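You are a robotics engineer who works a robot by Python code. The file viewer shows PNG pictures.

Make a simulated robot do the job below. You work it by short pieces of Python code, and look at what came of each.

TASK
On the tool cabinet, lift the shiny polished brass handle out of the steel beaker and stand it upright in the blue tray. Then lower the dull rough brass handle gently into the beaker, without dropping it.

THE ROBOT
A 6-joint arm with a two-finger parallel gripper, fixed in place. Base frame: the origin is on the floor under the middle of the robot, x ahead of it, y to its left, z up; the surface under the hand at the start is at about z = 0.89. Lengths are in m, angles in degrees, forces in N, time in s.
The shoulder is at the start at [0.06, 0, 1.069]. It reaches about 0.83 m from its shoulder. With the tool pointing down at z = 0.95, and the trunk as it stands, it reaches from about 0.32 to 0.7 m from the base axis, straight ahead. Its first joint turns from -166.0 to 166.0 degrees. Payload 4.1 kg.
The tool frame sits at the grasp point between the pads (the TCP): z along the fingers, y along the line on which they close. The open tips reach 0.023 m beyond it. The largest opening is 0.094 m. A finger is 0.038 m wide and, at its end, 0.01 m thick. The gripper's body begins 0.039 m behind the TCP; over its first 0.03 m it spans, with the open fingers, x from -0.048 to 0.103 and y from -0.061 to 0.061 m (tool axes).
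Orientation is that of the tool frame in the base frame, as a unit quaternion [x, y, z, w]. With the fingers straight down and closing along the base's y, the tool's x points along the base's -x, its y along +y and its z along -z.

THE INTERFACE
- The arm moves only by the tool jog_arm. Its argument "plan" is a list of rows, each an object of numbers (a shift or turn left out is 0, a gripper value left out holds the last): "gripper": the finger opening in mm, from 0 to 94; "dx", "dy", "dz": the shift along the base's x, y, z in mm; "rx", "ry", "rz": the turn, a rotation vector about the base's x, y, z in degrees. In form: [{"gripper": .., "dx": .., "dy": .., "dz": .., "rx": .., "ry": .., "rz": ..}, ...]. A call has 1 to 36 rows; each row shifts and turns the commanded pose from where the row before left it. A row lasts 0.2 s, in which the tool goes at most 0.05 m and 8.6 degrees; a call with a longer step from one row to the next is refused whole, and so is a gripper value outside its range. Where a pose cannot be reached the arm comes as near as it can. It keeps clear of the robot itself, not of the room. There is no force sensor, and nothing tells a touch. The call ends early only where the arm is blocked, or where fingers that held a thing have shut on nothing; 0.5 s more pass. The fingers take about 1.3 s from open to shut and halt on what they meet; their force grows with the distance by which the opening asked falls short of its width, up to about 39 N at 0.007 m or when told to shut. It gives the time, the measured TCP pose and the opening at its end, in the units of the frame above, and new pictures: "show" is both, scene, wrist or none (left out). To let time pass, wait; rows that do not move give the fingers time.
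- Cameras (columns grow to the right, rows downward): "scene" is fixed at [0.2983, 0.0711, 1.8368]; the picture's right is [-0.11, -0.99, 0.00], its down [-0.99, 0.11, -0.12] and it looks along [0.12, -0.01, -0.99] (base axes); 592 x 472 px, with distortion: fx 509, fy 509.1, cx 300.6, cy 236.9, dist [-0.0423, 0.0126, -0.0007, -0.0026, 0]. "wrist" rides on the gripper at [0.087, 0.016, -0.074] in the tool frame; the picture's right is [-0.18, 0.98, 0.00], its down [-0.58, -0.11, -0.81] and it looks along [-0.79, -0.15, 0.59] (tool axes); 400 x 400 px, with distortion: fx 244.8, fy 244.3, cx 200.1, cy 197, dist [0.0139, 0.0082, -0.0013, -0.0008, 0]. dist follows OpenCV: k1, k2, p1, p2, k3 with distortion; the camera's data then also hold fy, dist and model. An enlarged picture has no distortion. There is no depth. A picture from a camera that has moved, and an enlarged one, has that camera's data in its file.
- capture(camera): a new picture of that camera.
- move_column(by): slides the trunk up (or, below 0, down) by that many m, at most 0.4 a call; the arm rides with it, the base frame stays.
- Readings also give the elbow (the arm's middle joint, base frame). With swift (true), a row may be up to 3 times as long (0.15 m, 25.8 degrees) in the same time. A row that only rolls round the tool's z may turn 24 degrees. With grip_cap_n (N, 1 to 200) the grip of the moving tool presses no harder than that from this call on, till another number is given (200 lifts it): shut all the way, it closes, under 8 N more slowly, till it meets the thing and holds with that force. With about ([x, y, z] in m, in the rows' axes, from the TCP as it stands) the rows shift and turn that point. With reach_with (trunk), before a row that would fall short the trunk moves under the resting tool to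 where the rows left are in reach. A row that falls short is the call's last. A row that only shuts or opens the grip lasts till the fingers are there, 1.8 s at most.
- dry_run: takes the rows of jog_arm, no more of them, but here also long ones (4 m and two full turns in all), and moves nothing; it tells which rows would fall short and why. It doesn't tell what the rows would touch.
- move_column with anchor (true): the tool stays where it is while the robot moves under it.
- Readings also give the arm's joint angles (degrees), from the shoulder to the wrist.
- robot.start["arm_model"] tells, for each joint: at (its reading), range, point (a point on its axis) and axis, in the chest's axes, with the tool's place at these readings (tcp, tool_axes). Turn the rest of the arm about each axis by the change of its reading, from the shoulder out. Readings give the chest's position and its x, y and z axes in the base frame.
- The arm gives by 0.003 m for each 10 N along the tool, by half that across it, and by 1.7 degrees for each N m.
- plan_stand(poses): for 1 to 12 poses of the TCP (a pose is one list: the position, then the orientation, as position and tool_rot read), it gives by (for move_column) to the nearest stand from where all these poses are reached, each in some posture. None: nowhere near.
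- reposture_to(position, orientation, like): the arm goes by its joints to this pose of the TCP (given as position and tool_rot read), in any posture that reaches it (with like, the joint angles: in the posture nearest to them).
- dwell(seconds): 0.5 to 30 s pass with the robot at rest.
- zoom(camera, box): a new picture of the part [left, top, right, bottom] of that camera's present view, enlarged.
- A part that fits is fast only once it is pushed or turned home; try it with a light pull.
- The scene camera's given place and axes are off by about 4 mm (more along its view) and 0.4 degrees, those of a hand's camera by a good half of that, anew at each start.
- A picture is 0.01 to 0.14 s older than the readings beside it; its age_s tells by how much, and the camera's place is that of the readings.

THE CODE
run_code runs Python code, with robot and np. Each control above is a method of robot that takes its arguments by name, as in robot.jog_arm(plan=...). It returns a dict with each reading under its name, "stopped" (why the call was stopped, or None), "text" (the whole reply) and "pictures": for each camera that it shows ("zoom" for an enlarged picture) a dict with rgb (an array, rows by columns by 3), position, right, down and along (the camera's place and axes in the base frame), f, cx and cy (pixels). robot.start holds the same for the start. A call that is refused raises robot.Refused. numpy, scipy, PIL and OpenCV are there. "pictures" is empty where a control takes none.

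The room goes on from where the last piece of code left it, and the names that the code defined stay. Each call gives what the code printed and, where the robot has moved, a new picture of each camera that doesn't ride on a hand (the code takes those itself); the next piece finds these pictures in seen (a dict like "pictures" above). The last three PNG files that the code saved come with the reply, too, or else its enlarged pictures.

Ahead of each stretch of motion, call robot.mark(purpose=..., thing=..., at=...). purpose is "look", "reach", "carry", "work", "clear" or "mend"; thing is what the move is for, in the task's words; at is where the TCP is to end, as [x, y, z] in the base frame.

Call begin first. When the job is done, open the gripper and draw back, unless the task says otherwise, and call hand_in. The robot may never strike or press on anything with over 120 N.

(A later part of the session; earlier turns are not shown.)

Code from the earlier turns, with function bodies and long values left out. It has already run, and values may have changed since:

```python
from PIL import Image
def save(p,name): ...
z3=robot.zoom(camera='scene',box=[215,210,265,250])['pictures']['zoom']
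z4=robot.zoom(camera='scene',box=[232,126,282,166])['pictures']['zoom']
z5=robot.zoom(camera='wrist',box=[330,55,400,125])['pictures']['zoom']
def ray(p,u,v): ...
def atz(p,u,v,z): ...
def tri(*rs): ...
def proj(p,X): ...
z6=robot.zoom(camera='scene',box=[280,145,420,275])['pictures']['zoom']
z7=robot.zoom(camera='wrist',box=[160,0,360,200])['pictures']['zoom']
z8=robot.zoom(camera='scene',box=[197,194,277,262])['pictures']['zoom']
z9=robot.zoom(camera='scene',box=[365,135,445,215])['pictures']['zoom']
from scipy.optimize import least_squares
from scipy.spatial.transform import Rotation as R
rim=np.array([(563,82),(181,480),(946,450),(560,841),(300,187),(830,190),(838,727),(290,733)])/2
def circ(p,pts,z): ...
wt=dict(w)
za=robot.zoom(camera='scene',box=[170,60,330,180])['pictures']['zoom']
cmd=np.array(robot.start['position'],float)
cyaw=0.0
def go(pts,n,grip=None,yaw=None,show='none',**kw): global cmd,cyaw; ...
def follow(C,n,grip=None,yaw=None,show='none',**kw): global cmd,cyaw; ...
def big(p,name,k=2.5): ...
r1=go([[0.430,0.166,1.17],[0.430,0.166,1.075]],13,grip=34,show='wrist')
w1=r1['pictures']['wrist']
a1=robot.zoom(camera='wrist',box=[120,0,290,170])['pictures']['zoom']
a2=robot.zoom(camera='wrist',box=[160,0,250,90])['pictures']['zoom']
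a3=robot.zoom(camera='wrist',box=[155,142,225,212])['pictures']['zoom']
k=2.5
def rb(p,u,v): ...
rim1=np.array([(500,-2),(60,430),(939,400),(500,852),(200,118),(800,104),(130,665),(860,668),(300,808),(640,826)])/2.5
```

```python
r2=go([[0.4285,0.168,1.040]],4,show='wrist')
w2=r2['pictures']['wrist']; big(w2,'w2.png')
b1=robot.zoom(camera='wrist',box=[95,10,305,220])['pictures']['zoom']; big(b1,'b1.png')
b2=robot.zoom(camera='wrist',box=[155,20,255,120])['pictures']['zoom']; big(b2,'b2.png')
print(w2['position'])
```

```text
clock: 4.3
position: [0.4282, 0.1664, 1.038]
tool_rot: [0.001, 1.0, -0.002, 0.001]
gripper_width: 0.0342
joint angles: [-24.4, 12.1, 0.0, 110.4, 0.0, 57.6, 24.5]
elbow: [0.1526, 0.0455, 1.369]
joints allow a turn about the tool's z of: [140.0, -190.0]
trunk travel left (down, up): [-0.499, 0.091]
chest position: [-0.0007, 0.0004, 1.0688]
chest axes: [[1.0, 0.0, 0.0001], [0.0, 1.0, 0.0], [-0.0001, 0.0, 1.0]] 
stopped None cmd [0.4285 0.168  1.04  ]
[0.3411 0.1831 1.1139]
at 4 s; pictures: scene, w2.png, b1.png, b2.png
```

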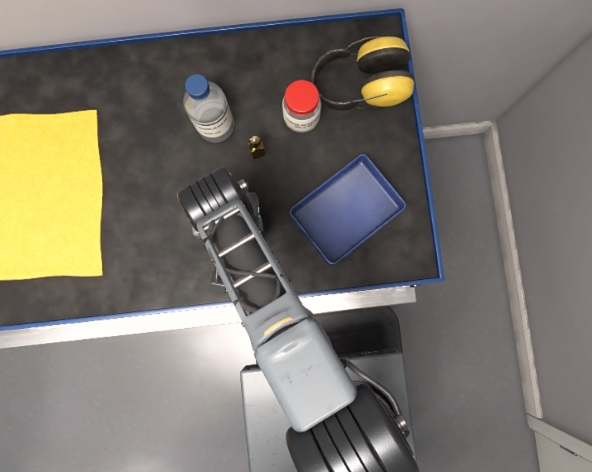

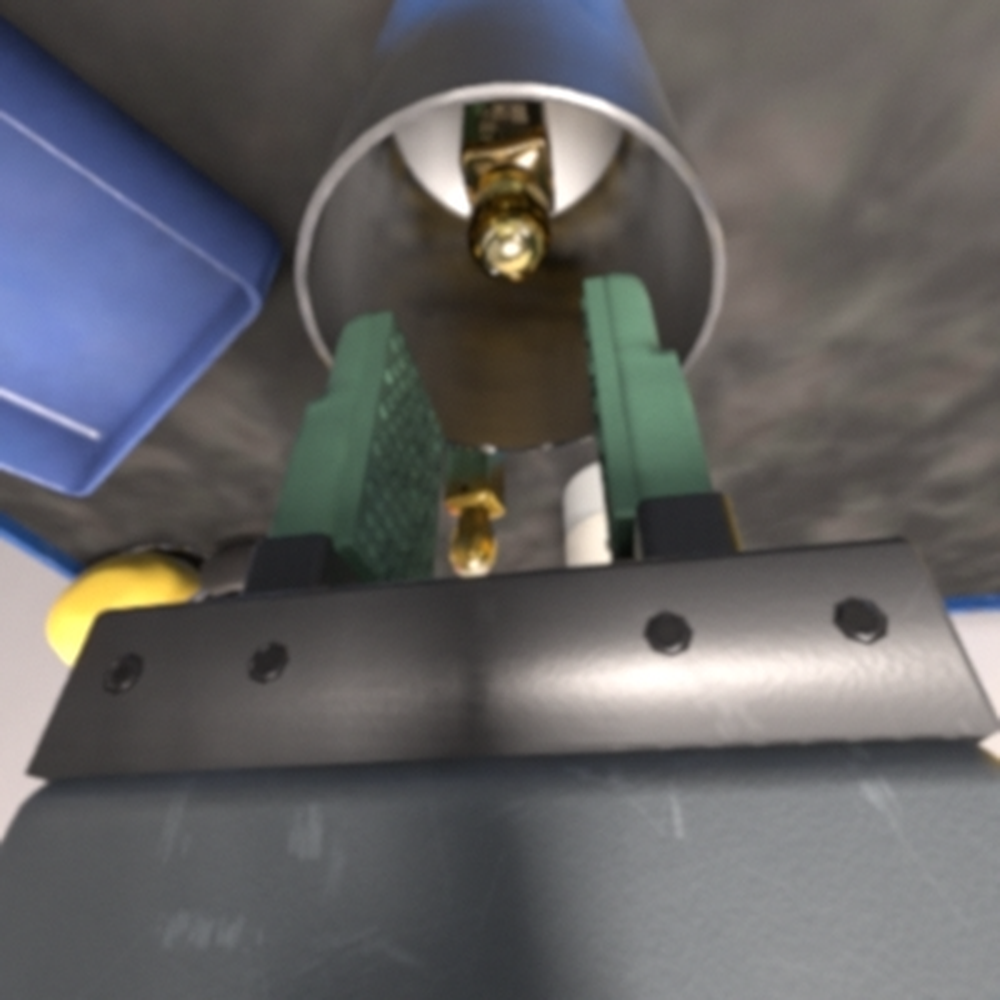

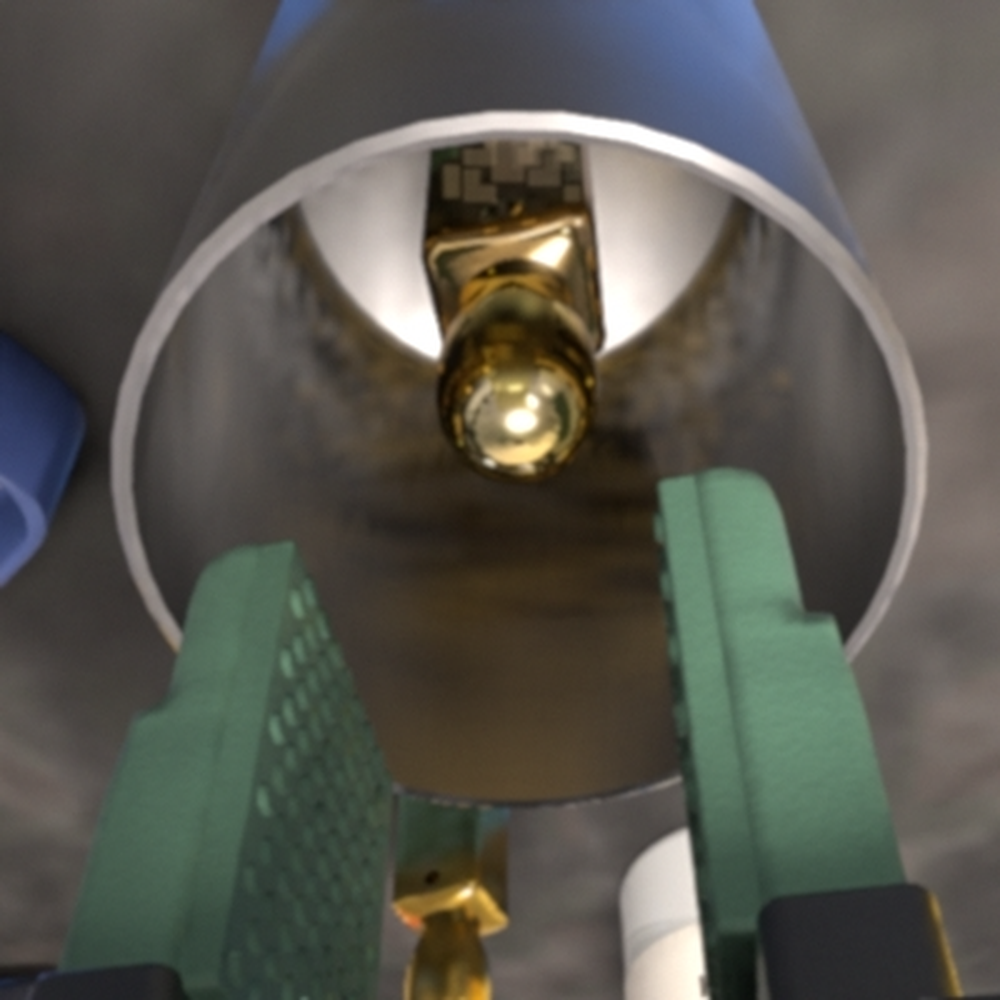

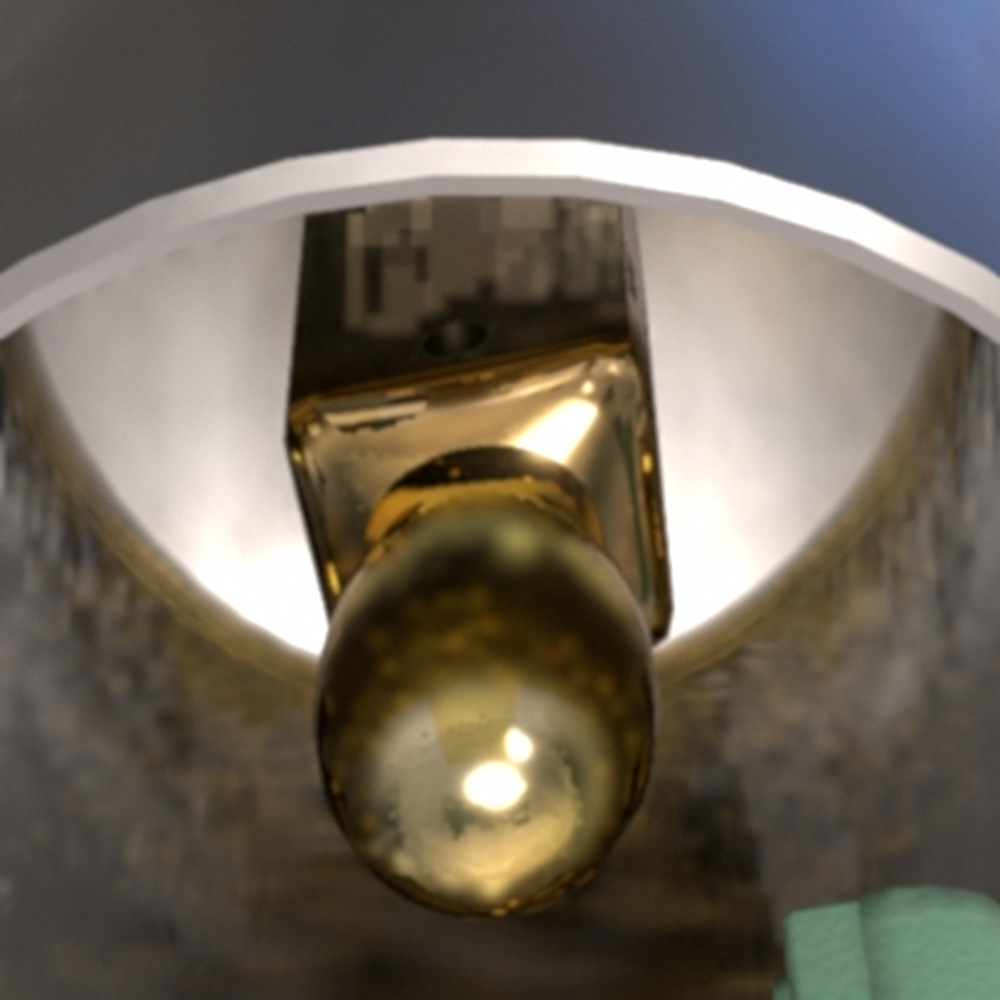

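```python
def U(*uv): return tuple((np.array(uv)+.5)/2.5-.5)
rim2=np.array([U(*p) for p in [(520,110),(110,460),(928,450),(530,806),(300,168),(760,175),(170,660),(870,632),(165,289),(870,281),(420,795),(640,794)]])
for z in (0.99,0.995,1.0,1.005): print(z,circ(b1,rim2,z),circ(a1,rim1,z)[0])
# views: (picture, camera kind, pose index)
obs={
'rball':[(z4,0,(271,182)),(z5,1,(238,262)),(a3,2,U(504,765))],
'rc1':[(z4,0,(262,393)),(z5,1,(187,75)),(a3,2,U(585,97))],
'rc2':[(z4,0,(396,346)),(z5,1,(92,110)),(a3,2,U(375,170))],
'rhole':[(z4,0,(309,301)),(z5,1,(198,170)),(a3,2,U(461,445)),(b1,3,U(432,878))],
'rt1':[(z4,0,(235,312)),(z5,1,(257,166)),(a3,2,U(585,457))],
'pball':[(z3,0,(267,234)),(a2,2,U(494,690)),(b2,3,U(487,718))],
'pb1':[(z3,0,(252,367)),(a2,2,U(617,87))],
'pb2':[(z3,0,(402,349)),(a2,2,U(316,158))],
'pt1':[(z3,0,(214,335)),(a2,2,U(645,327)),(b2,3,U(640,340))],
'phole':[(z3,0,(295,329)),(a2,2,U(461,329)),(b2,3,U(455,338))],
'trayf':[(z6,0,(334,69)),(z7,1,(144,148)),(w1,2,U(123,389)),(w2,3,U(100,437))],
}
names=list(obs)
X0=np.array([tri(*[ray(p,*uv) for p,i,uv in obs[n]])[0] for n in names])
def adj(p,i,x):
    q=dict(p); B=np.stack([p['right'],p['down'],p['along']],1)
    e=x[0:6] if i==0 else x[6:12]
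    t=B@e[:3]; Rr=R.from_rotvec(B@e[3:]).as_matrix()
    if 1<=i<=3:
        n=x[12+6*(i-1):18+6*(i-1)]; t=t+n[:3]; Rr=R.from_rotvec(n[3:]).as_matrix()@Rr
    q['position']=p['position']+t
    for k_ in ('right','down','along'): q[k_]=Rr@p[k_]
    return q
def res(x):
    r=[x[0:3]/[.003,.003,.005],x[3:6]/np.radians(.3),x[6:9]/[.0016,.0016,.003],x[9:12]/np.radians(.2)]
    for j in range(3): r+= [x[12+6*j:15+6*j]/.0005,x[15+6*j:18+6*j]/np.radians(.1)]
    c=x[30:34]
    for p,i,pts in ((z8,0,rim),(a1,2,rim1),(b1,3,rim2)):
        q=adj(p,i,x); P=np.array([atz(q,u,v,c[2])[:2] for u,v in pts])
        r.append((np.linalg.norm(P-c[:2],axis=1)-c[3])/.0003)
    X=x[34:].reshape(-1,3)
    for n,Xn in zip(names,X):
        for p,i,uv in obs[n]:
            o,d=ray(adj(p,i,x),*uv); r.append(np.cross(Xn-o,d)/(.001 if n=='trayf' else .0004))
    return np.concatenate(r)
sol=least_squares(res,np.r_[np.zeros(30),.429,.168,1.0,.046,X0.ravel()],x_scale=1e-3)
xs=sol.x; sd=np.sqrt(np.diag(np.linalg.inv(sol.jac.T@sol.jac)))
print(sol.cost,xs[:12]); print('rim',xs[30:34],sd[30:34])
for n,Xn,s_ in zip(names,xs[34:].reshape(-1,3),sd[34:].reshape(-1,3)): print(n,Xn,s_)
q=adj(b1,3,xs)
for uv in [(660,480),(293,541),(390,785)]:
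    o,d=ray(q,*U(*uv)); print(atz(q,*U(*uv),1.039-0.023))
q=adj(a3,2,xs); c=xs[34:37]
for uv in [(500,913),(384,765),(626,745),(424,620),(600,615),(400,670),(622,680),(400,850),(605,850)]:
    o,d=ray(q,*U(*uv)); t=((c-o)[:2]@d[:2])/(d[:2]@d[:2]); P=o+t*d; print(uv,P[2],np.linalg.norm((P-c)[:2]))
```

```text
0.99 (array([0.4355, 0.1672, 0.0507]), np.float64(0.0013591181640745659)) [0.4348 0.1686 0.0498]
0.995 (array([0.4317, 0.1679, 0.0487]), np.float64(0.0013042707819537827)) [0.4319 0.1691 0.0482]
1.0 (array([0.4279, 0.1685, 0.0466]), np.float64(0.0012494233998048276)) [0.429  0.1695 0.0467]
1.005 (array([0.4241, 0.1692, 0.0446]), np.float64(0.0011945760176207756)) [0.4262 0.17   0.0451]
31.950990748356634 [-0.0002  0.0013 -0.0038  0.0011 -0.0025 -0.0056 -0.     -0.      0.0019
 -0.0002 -0.0006 -0.0002]
rim [0.4284 0.1688 1.0017 0.0457] [0.0023 0.0017 0.0022 0.0002]
rball [0.5835 0.124  0.9638] [0.0027 0.0019 0.0025]
rc1 [0.5716 0.1331 0.8944] [0.0028 0.0019 0.0027]
rc2 [0.5775 0.1107 0.8938] [0.0028 0.0019 0.0027]
rhole [0.5736 0.1217 0.9355] [0.0027 0.0019 0.0025]
rt1 [0.5717 0.1333 0.9405] [0.0027 0.0019 0.0025]
pball [0.4286 0.169  0.9661] [0.0024 0.0017 0.0026]
pb1 [0.4181 0.1808 0.8986] [0.0026 0.0018 0.0042]
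pb2 [0.4188 0.1573 0.8966] [0.0026 0.0018 0.0037]
pt1 [0.4178 0.181  0.9437] [0.0025 0.0017 0.003 ]
phole [0.4179 0.169  0.9382] [0.0025 0.0017 0.003 ]
trayf [ 0.5414 -0.0677  0.8992] [0.0028 0.0022 0.0027]
[0.4115 0.1856 1.016 ]
[0.4117 0.149  1.016 ]
[0.4492 0.1489 1.016 ]
(500, 913) 0.979945214394571 6.55756311841381e-05
(384, 765) 0.9650347576965603 0.010446168513076066
(626, 745) 0.9620292383931971 0.010679070441607964
(424, 620) 0.9484961870205949 0.007597051588585056
(600, 615) 0.9472732150923908 0.00826163649169136
(400, 670) 0.9544051546157923 0.009505579684424344
(622, 680) 0.9547679264385841 0.010289689284471415
(400, 850) 0.9739417633980507 0.008669595687395436
(605, 850) 0.9732970846698379 0.008923803270047138
at 4 s; pictures: none, as the robot has not moved
```

```python
r3=go([[0.4278,0.1693,1.025],[0.4278,0.1693,1.0],[0.4278,0.1693,0.9745]],7,show='wrist')
w3=r3['pictures']['wrist']; big(w3,'w3.png')
c1=robot.zoom(camera='wrist',box=[120,80,290,250])['pictures']['zoom']; big(c1,'c1.png')
```

```text
clock: 5.9
position: [0.4275, 0.1678, 0.9724]
tool_rot: [0.001, 1.0, -0.002, 0.0]
gripper_width: 0.0342
joint angles: [-24.6, 18.5, 0.0, 114.5, 0.0, 47.1, 24.7]
elbow: [0.1822, 0.0551, 1.3565]
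joints allow a turn about the tool's z of: [140.0, -190.0]
trunk travel left (down, up): [-0.499, 0.091]
chest position: [-0.0005, 0.0005, 1.0688]
chest axes: [[1.0, 0.0, -0.0001], [0.0, 1.0, -0.0001], [0.0001, 0.0001, 1.0]] 
stopped None cmd [0.4278 0.1693 0.9745]
at 6 s; pictures: scene, w3.png, c1.png
```

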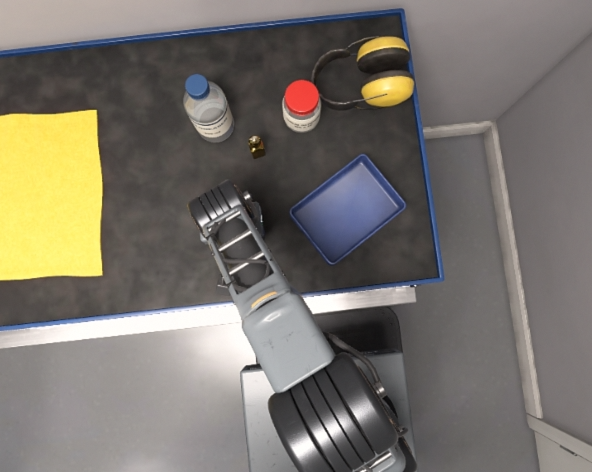

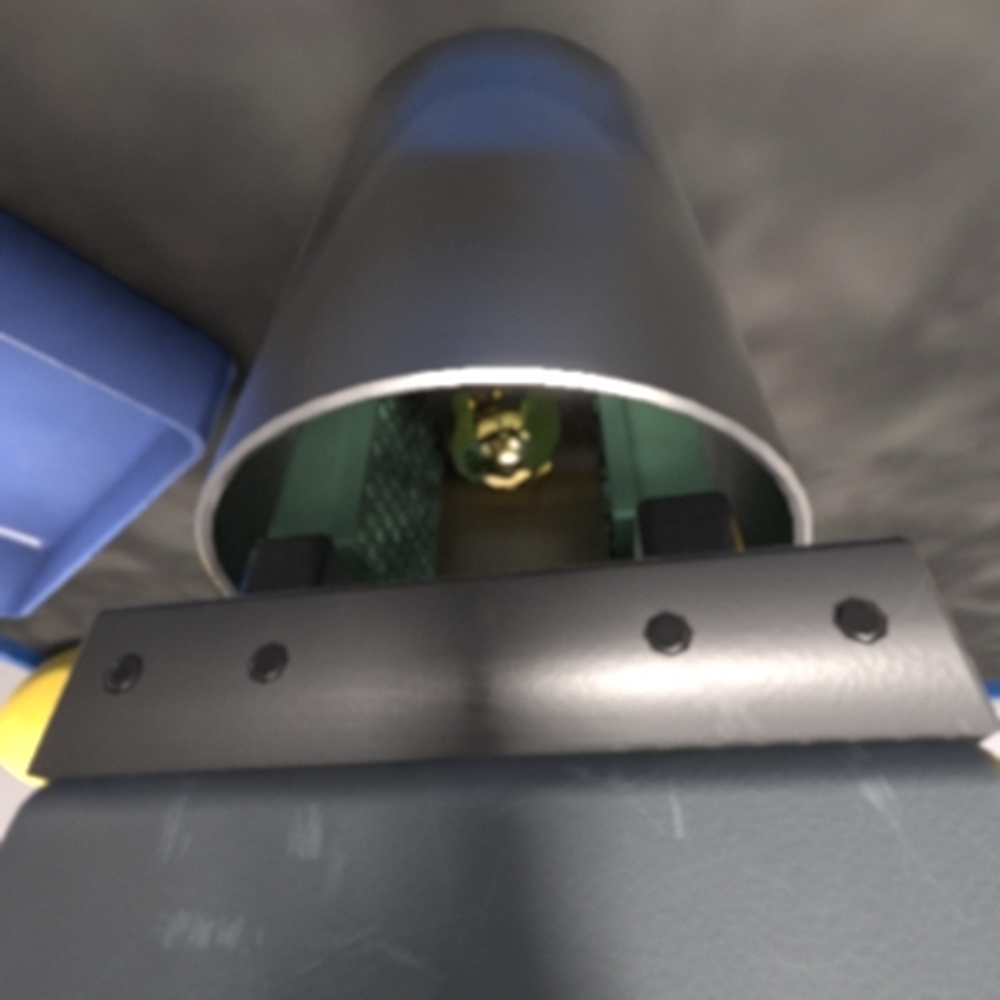

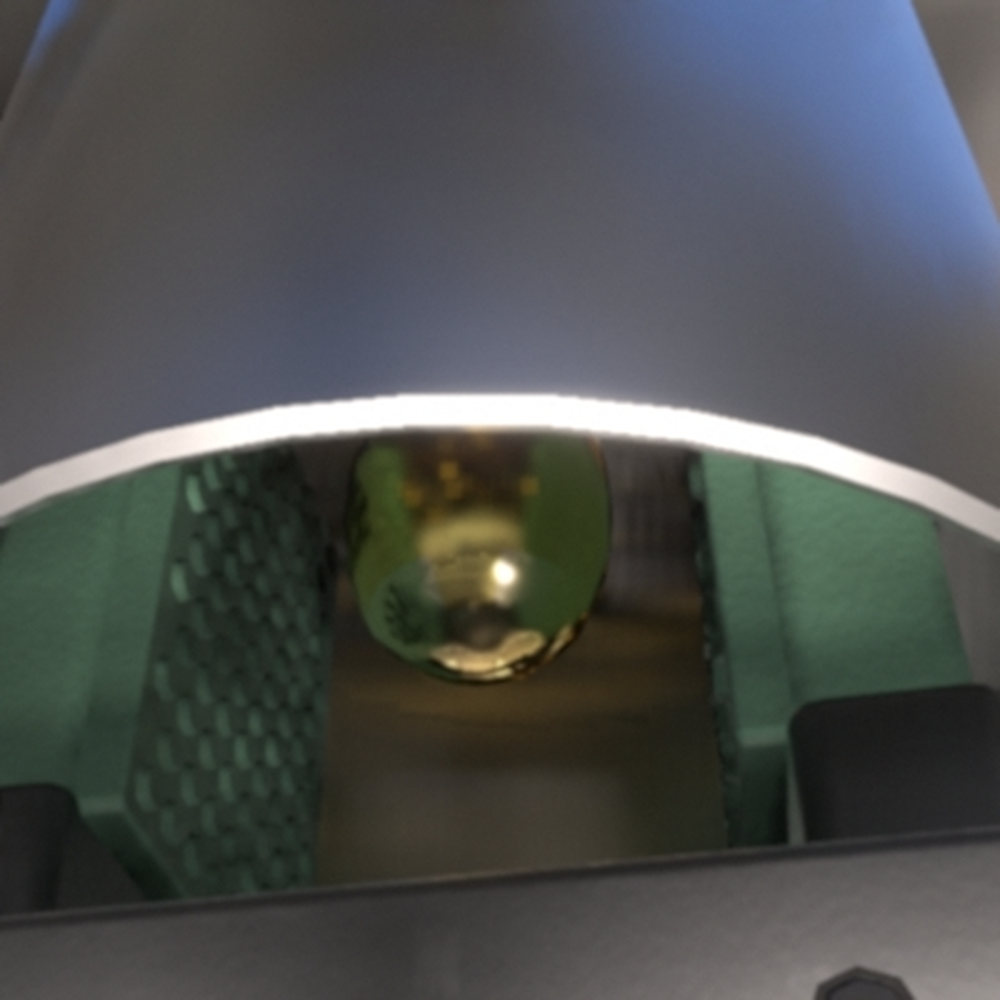

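```python
g=robot.jog_arm(plan=[dict(gripper=0)],show='wrist'); print(g['text'])
c2=robot.zoom(camera='wrist',box=[120,60,290,230])['pictures']['zoom']; big(c2,'c2.png')
if 0.016<g['gripper_width']<0.025:
    robot.mark(purpose='carry',thing='shiny polished brass handle',at=[0.450,-0.028,0.974])
    r4=go([[0.4278,0.1693,1.105]],8,show='wrist')
    w4=r4['pictures']['wrist']; big(w4,'w4.png')
    c3=robot.zoom(camera='wrist',box=[120,60,290,230])['pictures']['zoom']; big(c3,'c3.png')
```

```text
clock: 6.9
position: [0.4282, 0.1688, 0.972]
tool_rot: [0.001, 1.0, -0.001, 0.0]
gripper_width: 0.0217
joint angles: [-24.5, 18.6, 0.0, 114.4, 0.0, 47.1, 24.6]
elbow: [0.1825, 0.059, 1.3517]
joints allow a turn about the tool's z of: [140.0, -190.0]
trunk travel left (down, up): [-0.499, 0.091]
chest position: [-0.0006, 0.0005, 1.0688]
chest axes: [[1.0, 0.0, 0.0], [0.0, 1.0, -0.0001], [0.0, 0.0001, 1.0]]
clock: 8.8
position: [0.4287, 0.1683, 1.1043]
tool_rot: [0.001, 1.0, -0.002, 0.0]
gripper_width: 0.0217
joint angles: [-24.6, 8.0, 0.0, 103.8, 0.0, 68.3, 24.6]
elbow: [0.1318, 0.0293, 1.3728]
joints allow a turn about the tool's z of: [140.0, -190.0]
trunk travel left (down, up): [-0.499, 0.091]
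chest position: [-0.0005, 0.0005, 1.0688]
chest axes: [[1.0, 0.0, -0.0002], [0.0, 1.0, -0.0001], [0.0002, 0.0001, 1.0]] 
stopped None cmd [0.4278 0.1693 1.105 ]
at 9 s; pictures: scene, c2.png, w4.png, c3.png
```

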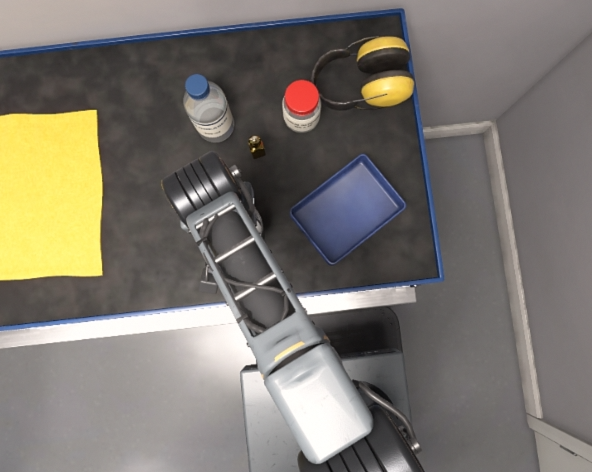

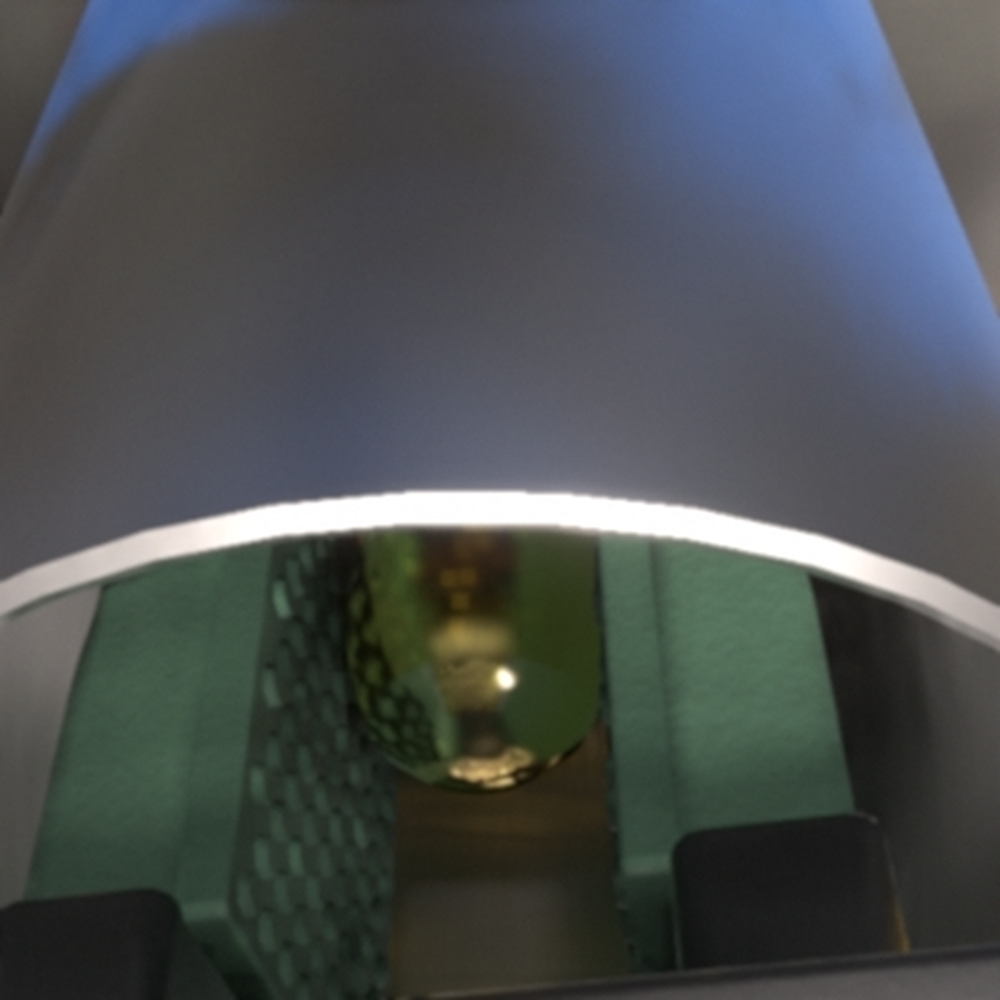

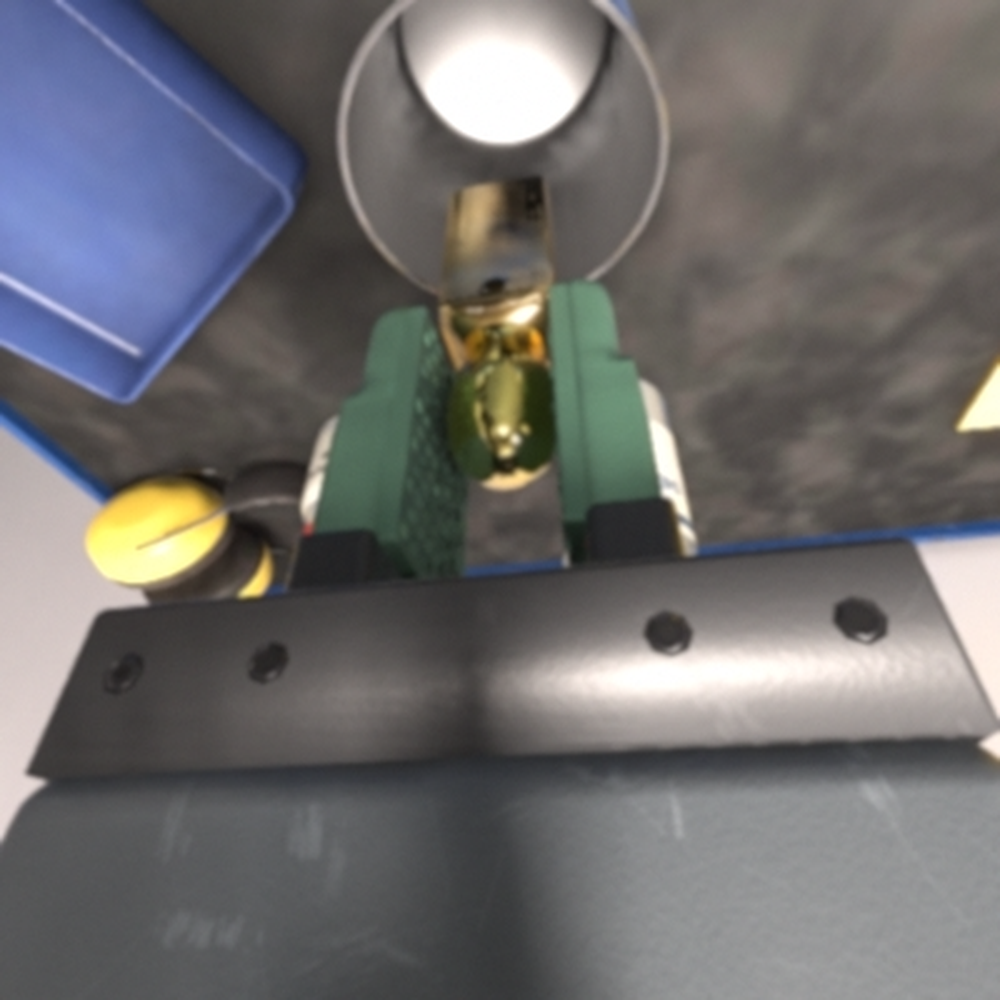

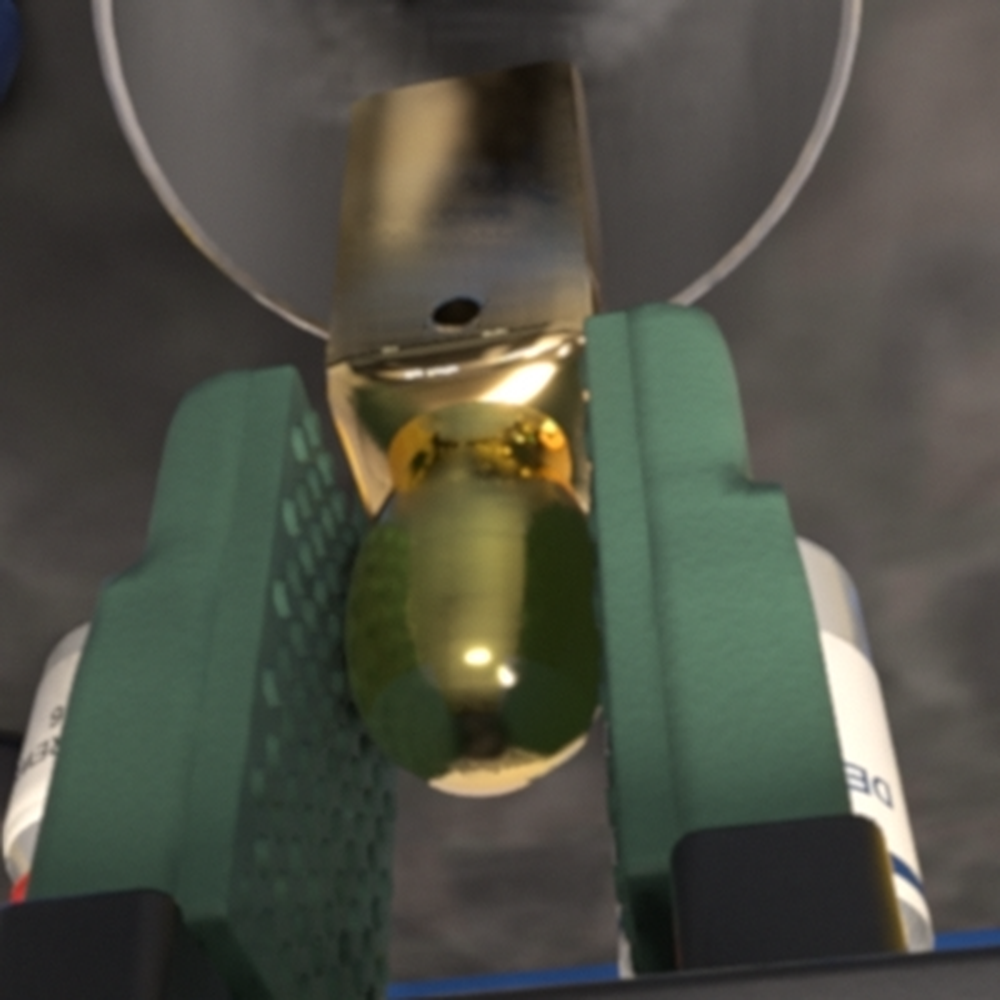

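```python
q=adj(z6,0,xs)
T=np.array([atz(q,*uv,0.932) for uv in [(343,33),(75,245),(228,441),(501,225)]]); print(T,T.mean(0))
tx,ty=T.mean(0)[:2]
r5=go([[tx,ty,1.115],[tx,ty,1.09],[tx,ty,0.986]],13,show='wrist')
w5=r5['pictures']['wrist']; big(w5,'w5.png')
d1=robot.zoom(camera='wrist',box=[120,60,290,230])['pictures']['zoom']; big(d1,'d1.png')
```

```text
[[ 0.5494 -0.0696  0.932 ]
 [ 0.4562  0.0758  0.932 ]
 [ 0.3515  0.0114  0.932 ]
 [ 0.4437 -0.1357  0.932 ]] [ 0.4502 -0.0295  0.932 ]
clock: 11.7
position: [0.4526, -0.03, 0.9846]
tool_rot: [0.0, 1.0, -0.002, 0.0]
gripper_width: 0.0217
joint angles: [4.3, 15.4, 0.0, 116.5, -0.1, 48.2, -4.2]
elbow: [0.1777, -0.008, 1.3606]
joints allow a turn about the tool's z of: [170.0, -160.0]
trunk travel left (down, up): [-0.499, 0.091]
chest position: [-0.0004, 0.0004, 1.0688]
chest axes: [[1.0, 0.0, -0.0002], [0.0, 1.0, 0.0], [0.0002, 0.0, 1.0]] 
stopped None cmd [ 0.4502 -0.0295  0.986 ]
at 12 s; pictures: scene, w5.png, d1.png
```

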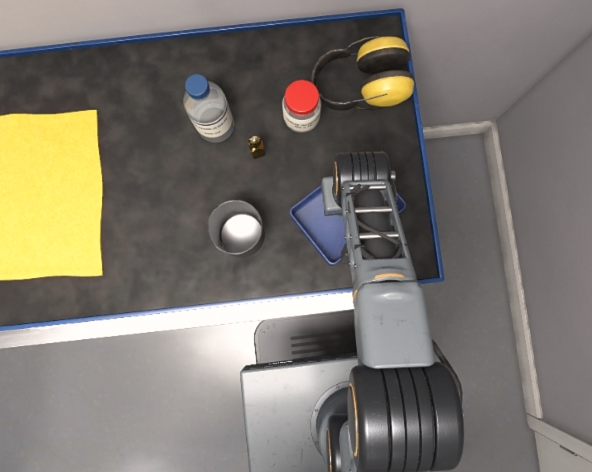

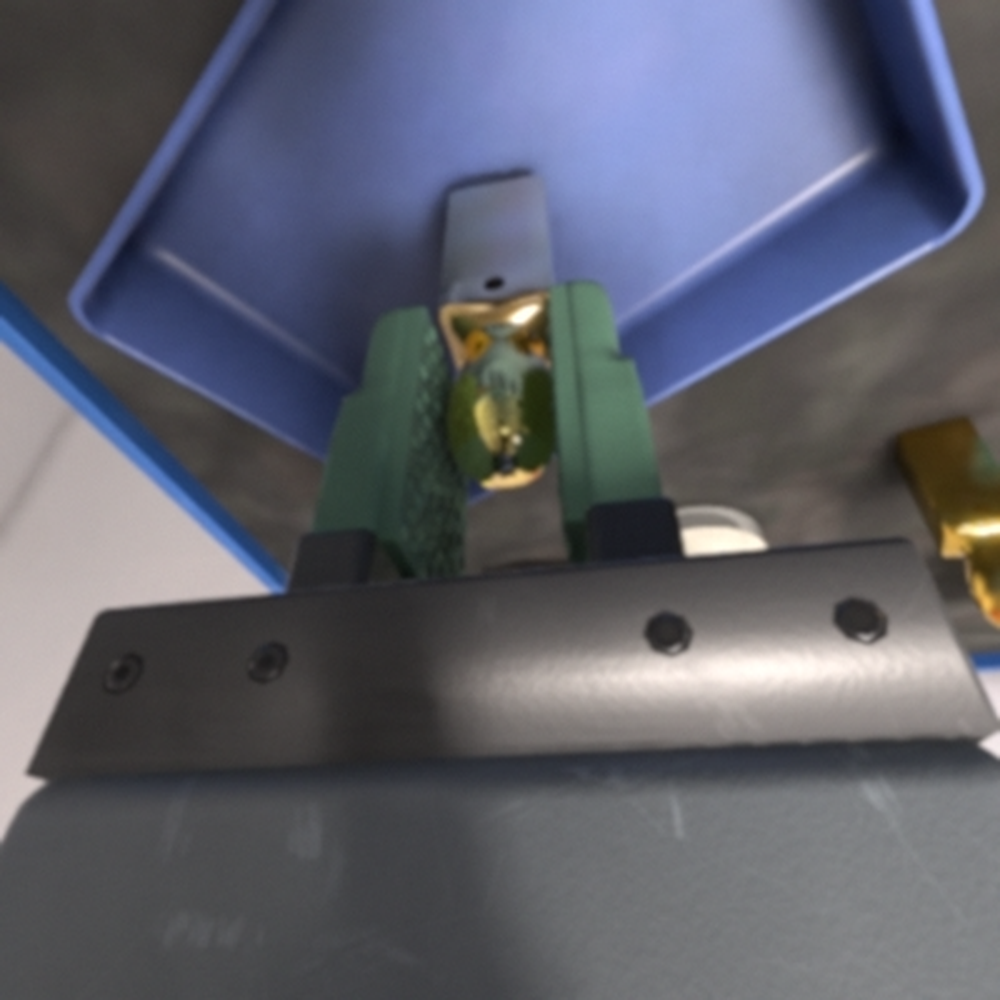

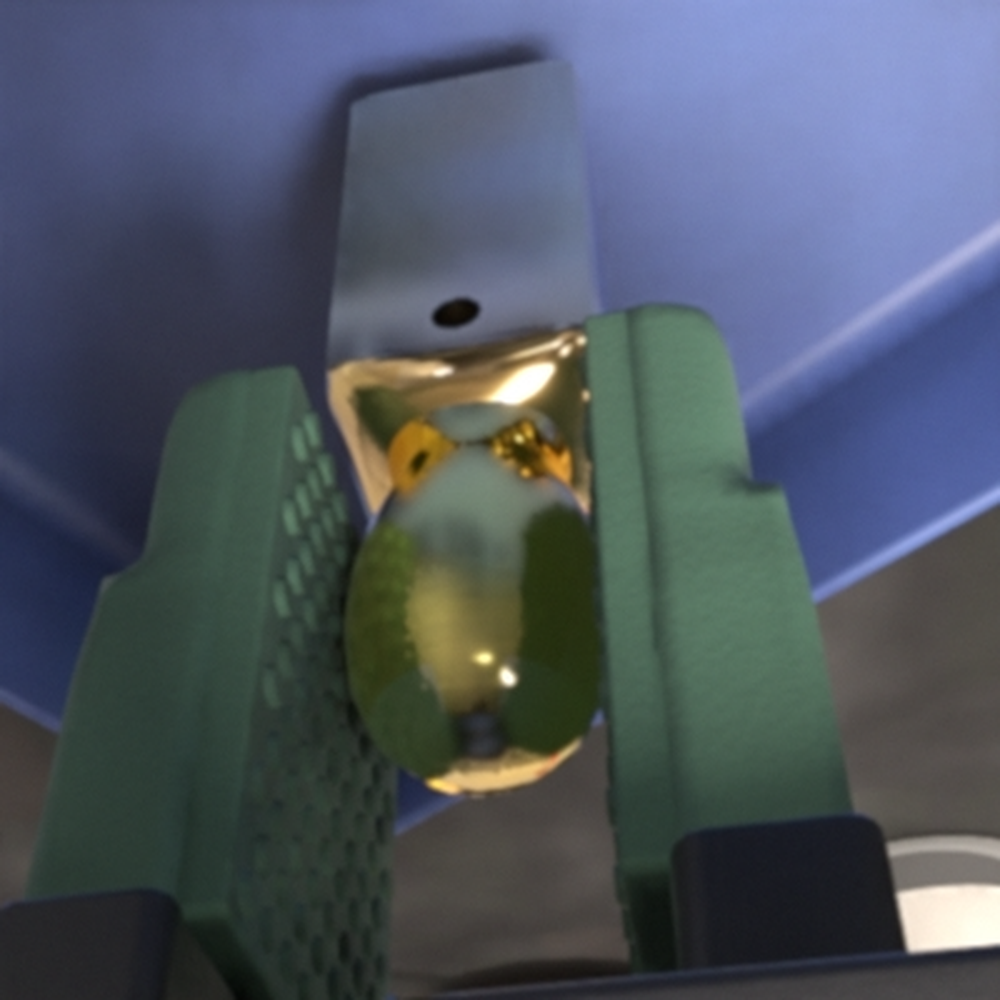

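```python
r6=go([[tx,ty,0.972]],5,show='wrist')
w6=r6['pictures']['wrist']; big(w6,'w6.png')
d2=robot.zoom(camera='wrist',box=[120,60,290,230])['pictures']['zoom']; big(d2,'d2.png')
print(w5['position'],w6['position'])
```

```text
clock: 13.2
position: [0.4501, -0.0319, 0.9729]
tool_rot: [0.0, 1.0, 0.002, 0.0]
gripper_width: 0.0217
joint angles: [4.6, 16.7, 0.0, 117.2, 0.2, 46.2, -4.7]
elbow: [0.1813, -0.01, 1.3575]
joints allow a turn about the tool's z of: [170.0, -160.0]
trunk travel left (down, up): [-0.499, 0.091]
chest position: [-0.0008, 0.0006, 1.0689]
chest axes: [[1.0, 0.0, 0.0002], [0.0, 1.0, -0.0002], [-0.0002, 0.0002, 1.0]] 
stopped None cmd [ 0.4502 -0.0295  0.972 ]
[ 0.3649 -0.0125  1.0602] [ 0.3645 -0.014   1.0475]
at 13 s; pictures: scene, w6.png, d2.png
```

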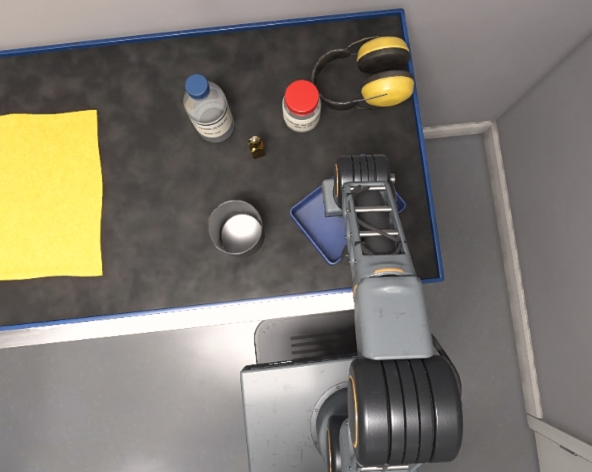

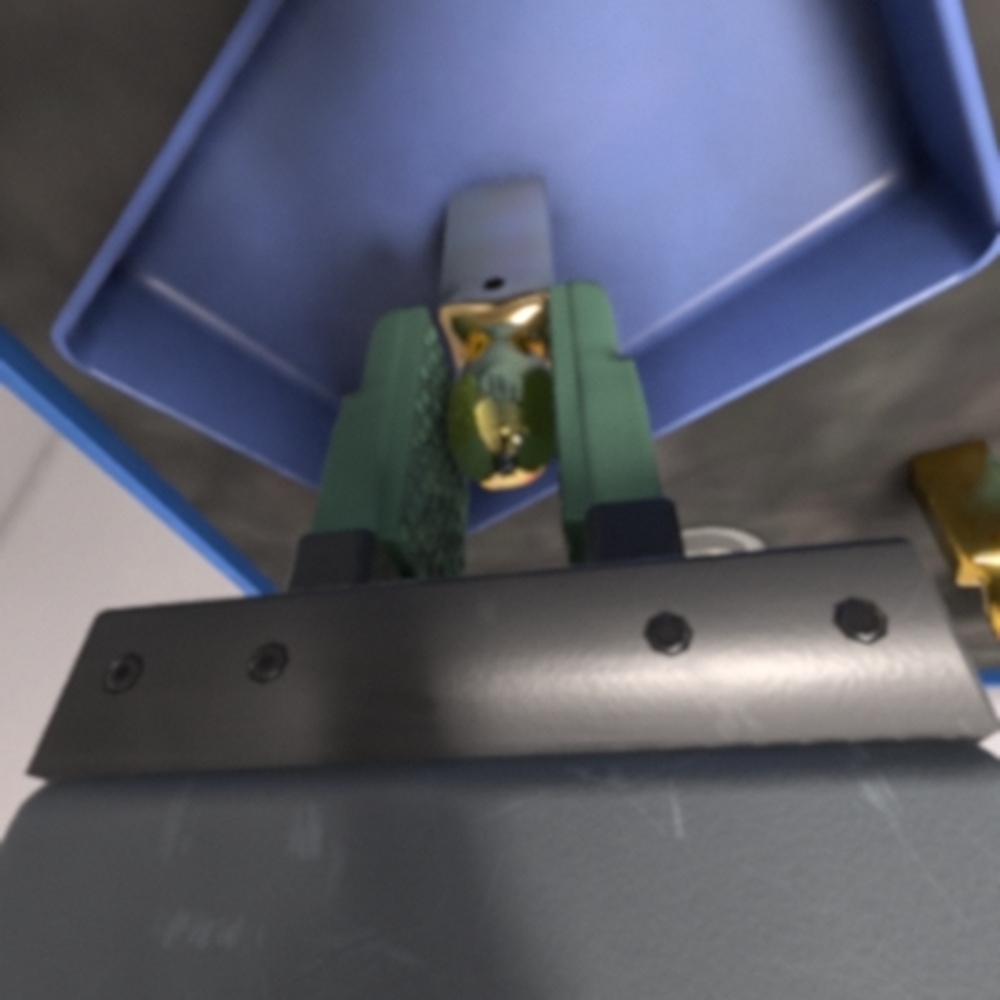

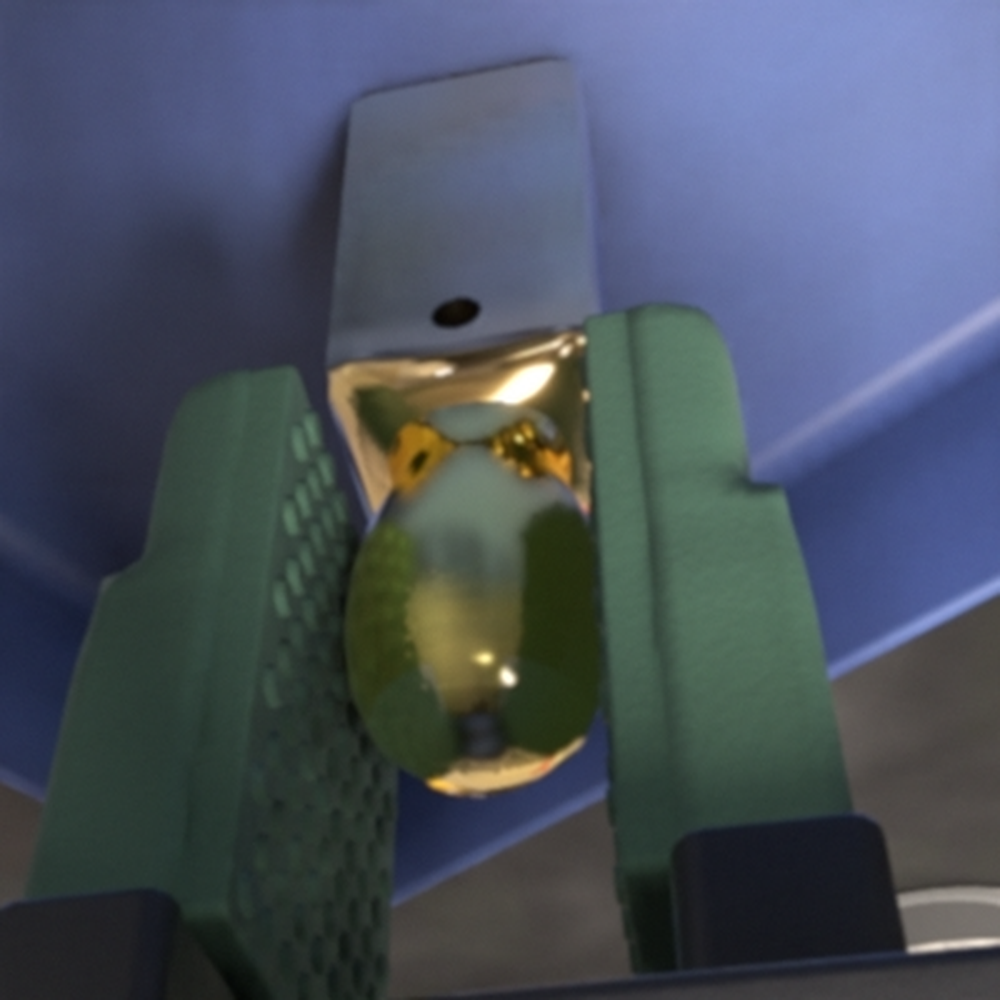

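```python
q=adj(z9,0,xs); p0=np.array(robot.start['position'])
for uv,dz in [((200,160),.039),((232,410),.039),((218,135),.055),((245,392),.055),((250,85),.08),((280,368),.08),((333,210),.1),((385,60),.1),((415,345),.1),((350,30),.06)]:
    print(uv,atz(q,*uv,p0[2]+dz)-p0)
for uv in [(95,612),(910,538)]:
    o,d=ray(wt,uv[0]/2.5,uv[1]/2.5); print(uv,o+d*(-0.039-o[2])/d[2])
q=adj(za,0,xs); b=circ(q,np.array([(476,510),(335,643),(228,596),(430,606),(463,562)])/2,0.897)[0]
v=b[:2]-[0.5835,0.124]; print(b,np.linalg.norm(v)-b[2],np.degrees(np.arctan2(v[1],v[0])))
print(robot.dry_run(plan=[dict(dz=60),dict(dx=133,dy=153,dz=10,rz=47),dict(dz=-70),dict(dz=135),dict(dx=-155,dy=45),dict(dz=-135)])['text'])
```

```text
(200, 160) [0.027 0.048 0.039]
(232, 410) [-0.0242  0.0482  0.039 ]
(218, 135) [0.0274 0.0472 0.055 ]
(245, 392) [-0.0236  0.0485  0.055 ]
(250, 85) [0.0297 0.0453 0.08  ]
(280, 368) [-0.0242  0.0468  0.08  ]
(333, 210) [-0.0004  0.038   0.1   ]
(385, 60) [0.0261 0.025  0.1   ]
(415, 345) [-0.0263  0.0268  0.1   ]
(350, 30) [0.0442 0.0201 0.06  ]
(95, 612) [ 0.0244 -0.0489 -0.039 ]
(910, 538) [ 0.0241  0.0488 -0.039 ]
[0.6482 0.2007 0.0365] 0.06378432897350589 49.85566060986921
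every row is in reach
at 13 s; pictures: scene
```

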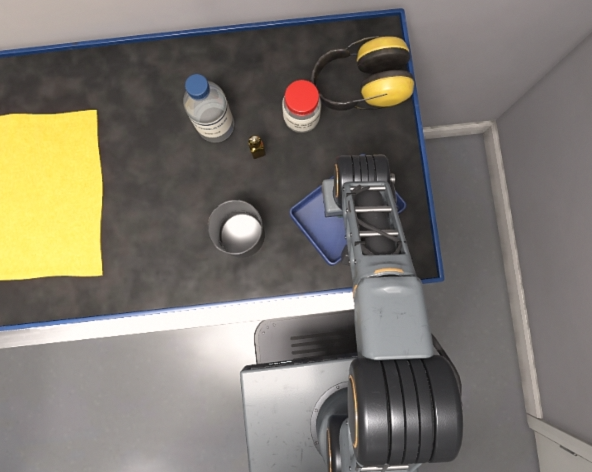

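```python
robot.mark(purpose='clear',thing='shiny polished brass handle',at=[float(tx),float(ty),1.02])
g=robot.jog_arm(plan=[dict(gripper=42)]); print(g['position'],g['gripper_width'])
robot.mark(purpose='reach',thing='dull rough brass handle',at=[0.583,0.124,0.970])
r7=go([[tx,ty,1.06],[tx,ty,1.06],[0.582,0.123,1.07],[0.582,0.123,1.022]],14,yaw=50,show='wrist')
w7=r7['pictures']['wrist']; big(w7,'w7.png')
e1=robot.zoom(camera='wrist',box=[140,20,270,150])['pictures']['zoom']; big(e1,'e1.png')
```

```text
[0.4512, -0.0316, 0.9707] 0.0427
clock: 17.1
position: [0.5829, 0.1236, 1.0221]
tool_rot: [-0.423, 0.906, -0.001, -0.001]
gripper_width: 0.0427
joint angles: [-13.3, 36.1, 0.0, 77.4, -0.1, 66.6, -36.8]
elbow: [0.2657, 0.0505, 1.3018]
joints allow a turn about the tool's z of: [210.0, -130.0]
trunk travel left (down, up): [-0.499, 0.091]
chest position: [-0.0004, 0.0004, 1.0688]
chest axes: [[1.0, 0.0, -0.0002], [0.0, 1.0, 0.0], [0.0002, 0.0, 1.0]] 
stopped None cmd [0.582 0.123 1.022]
at 17 s; pictures: scene, w7.png, e1.png
```

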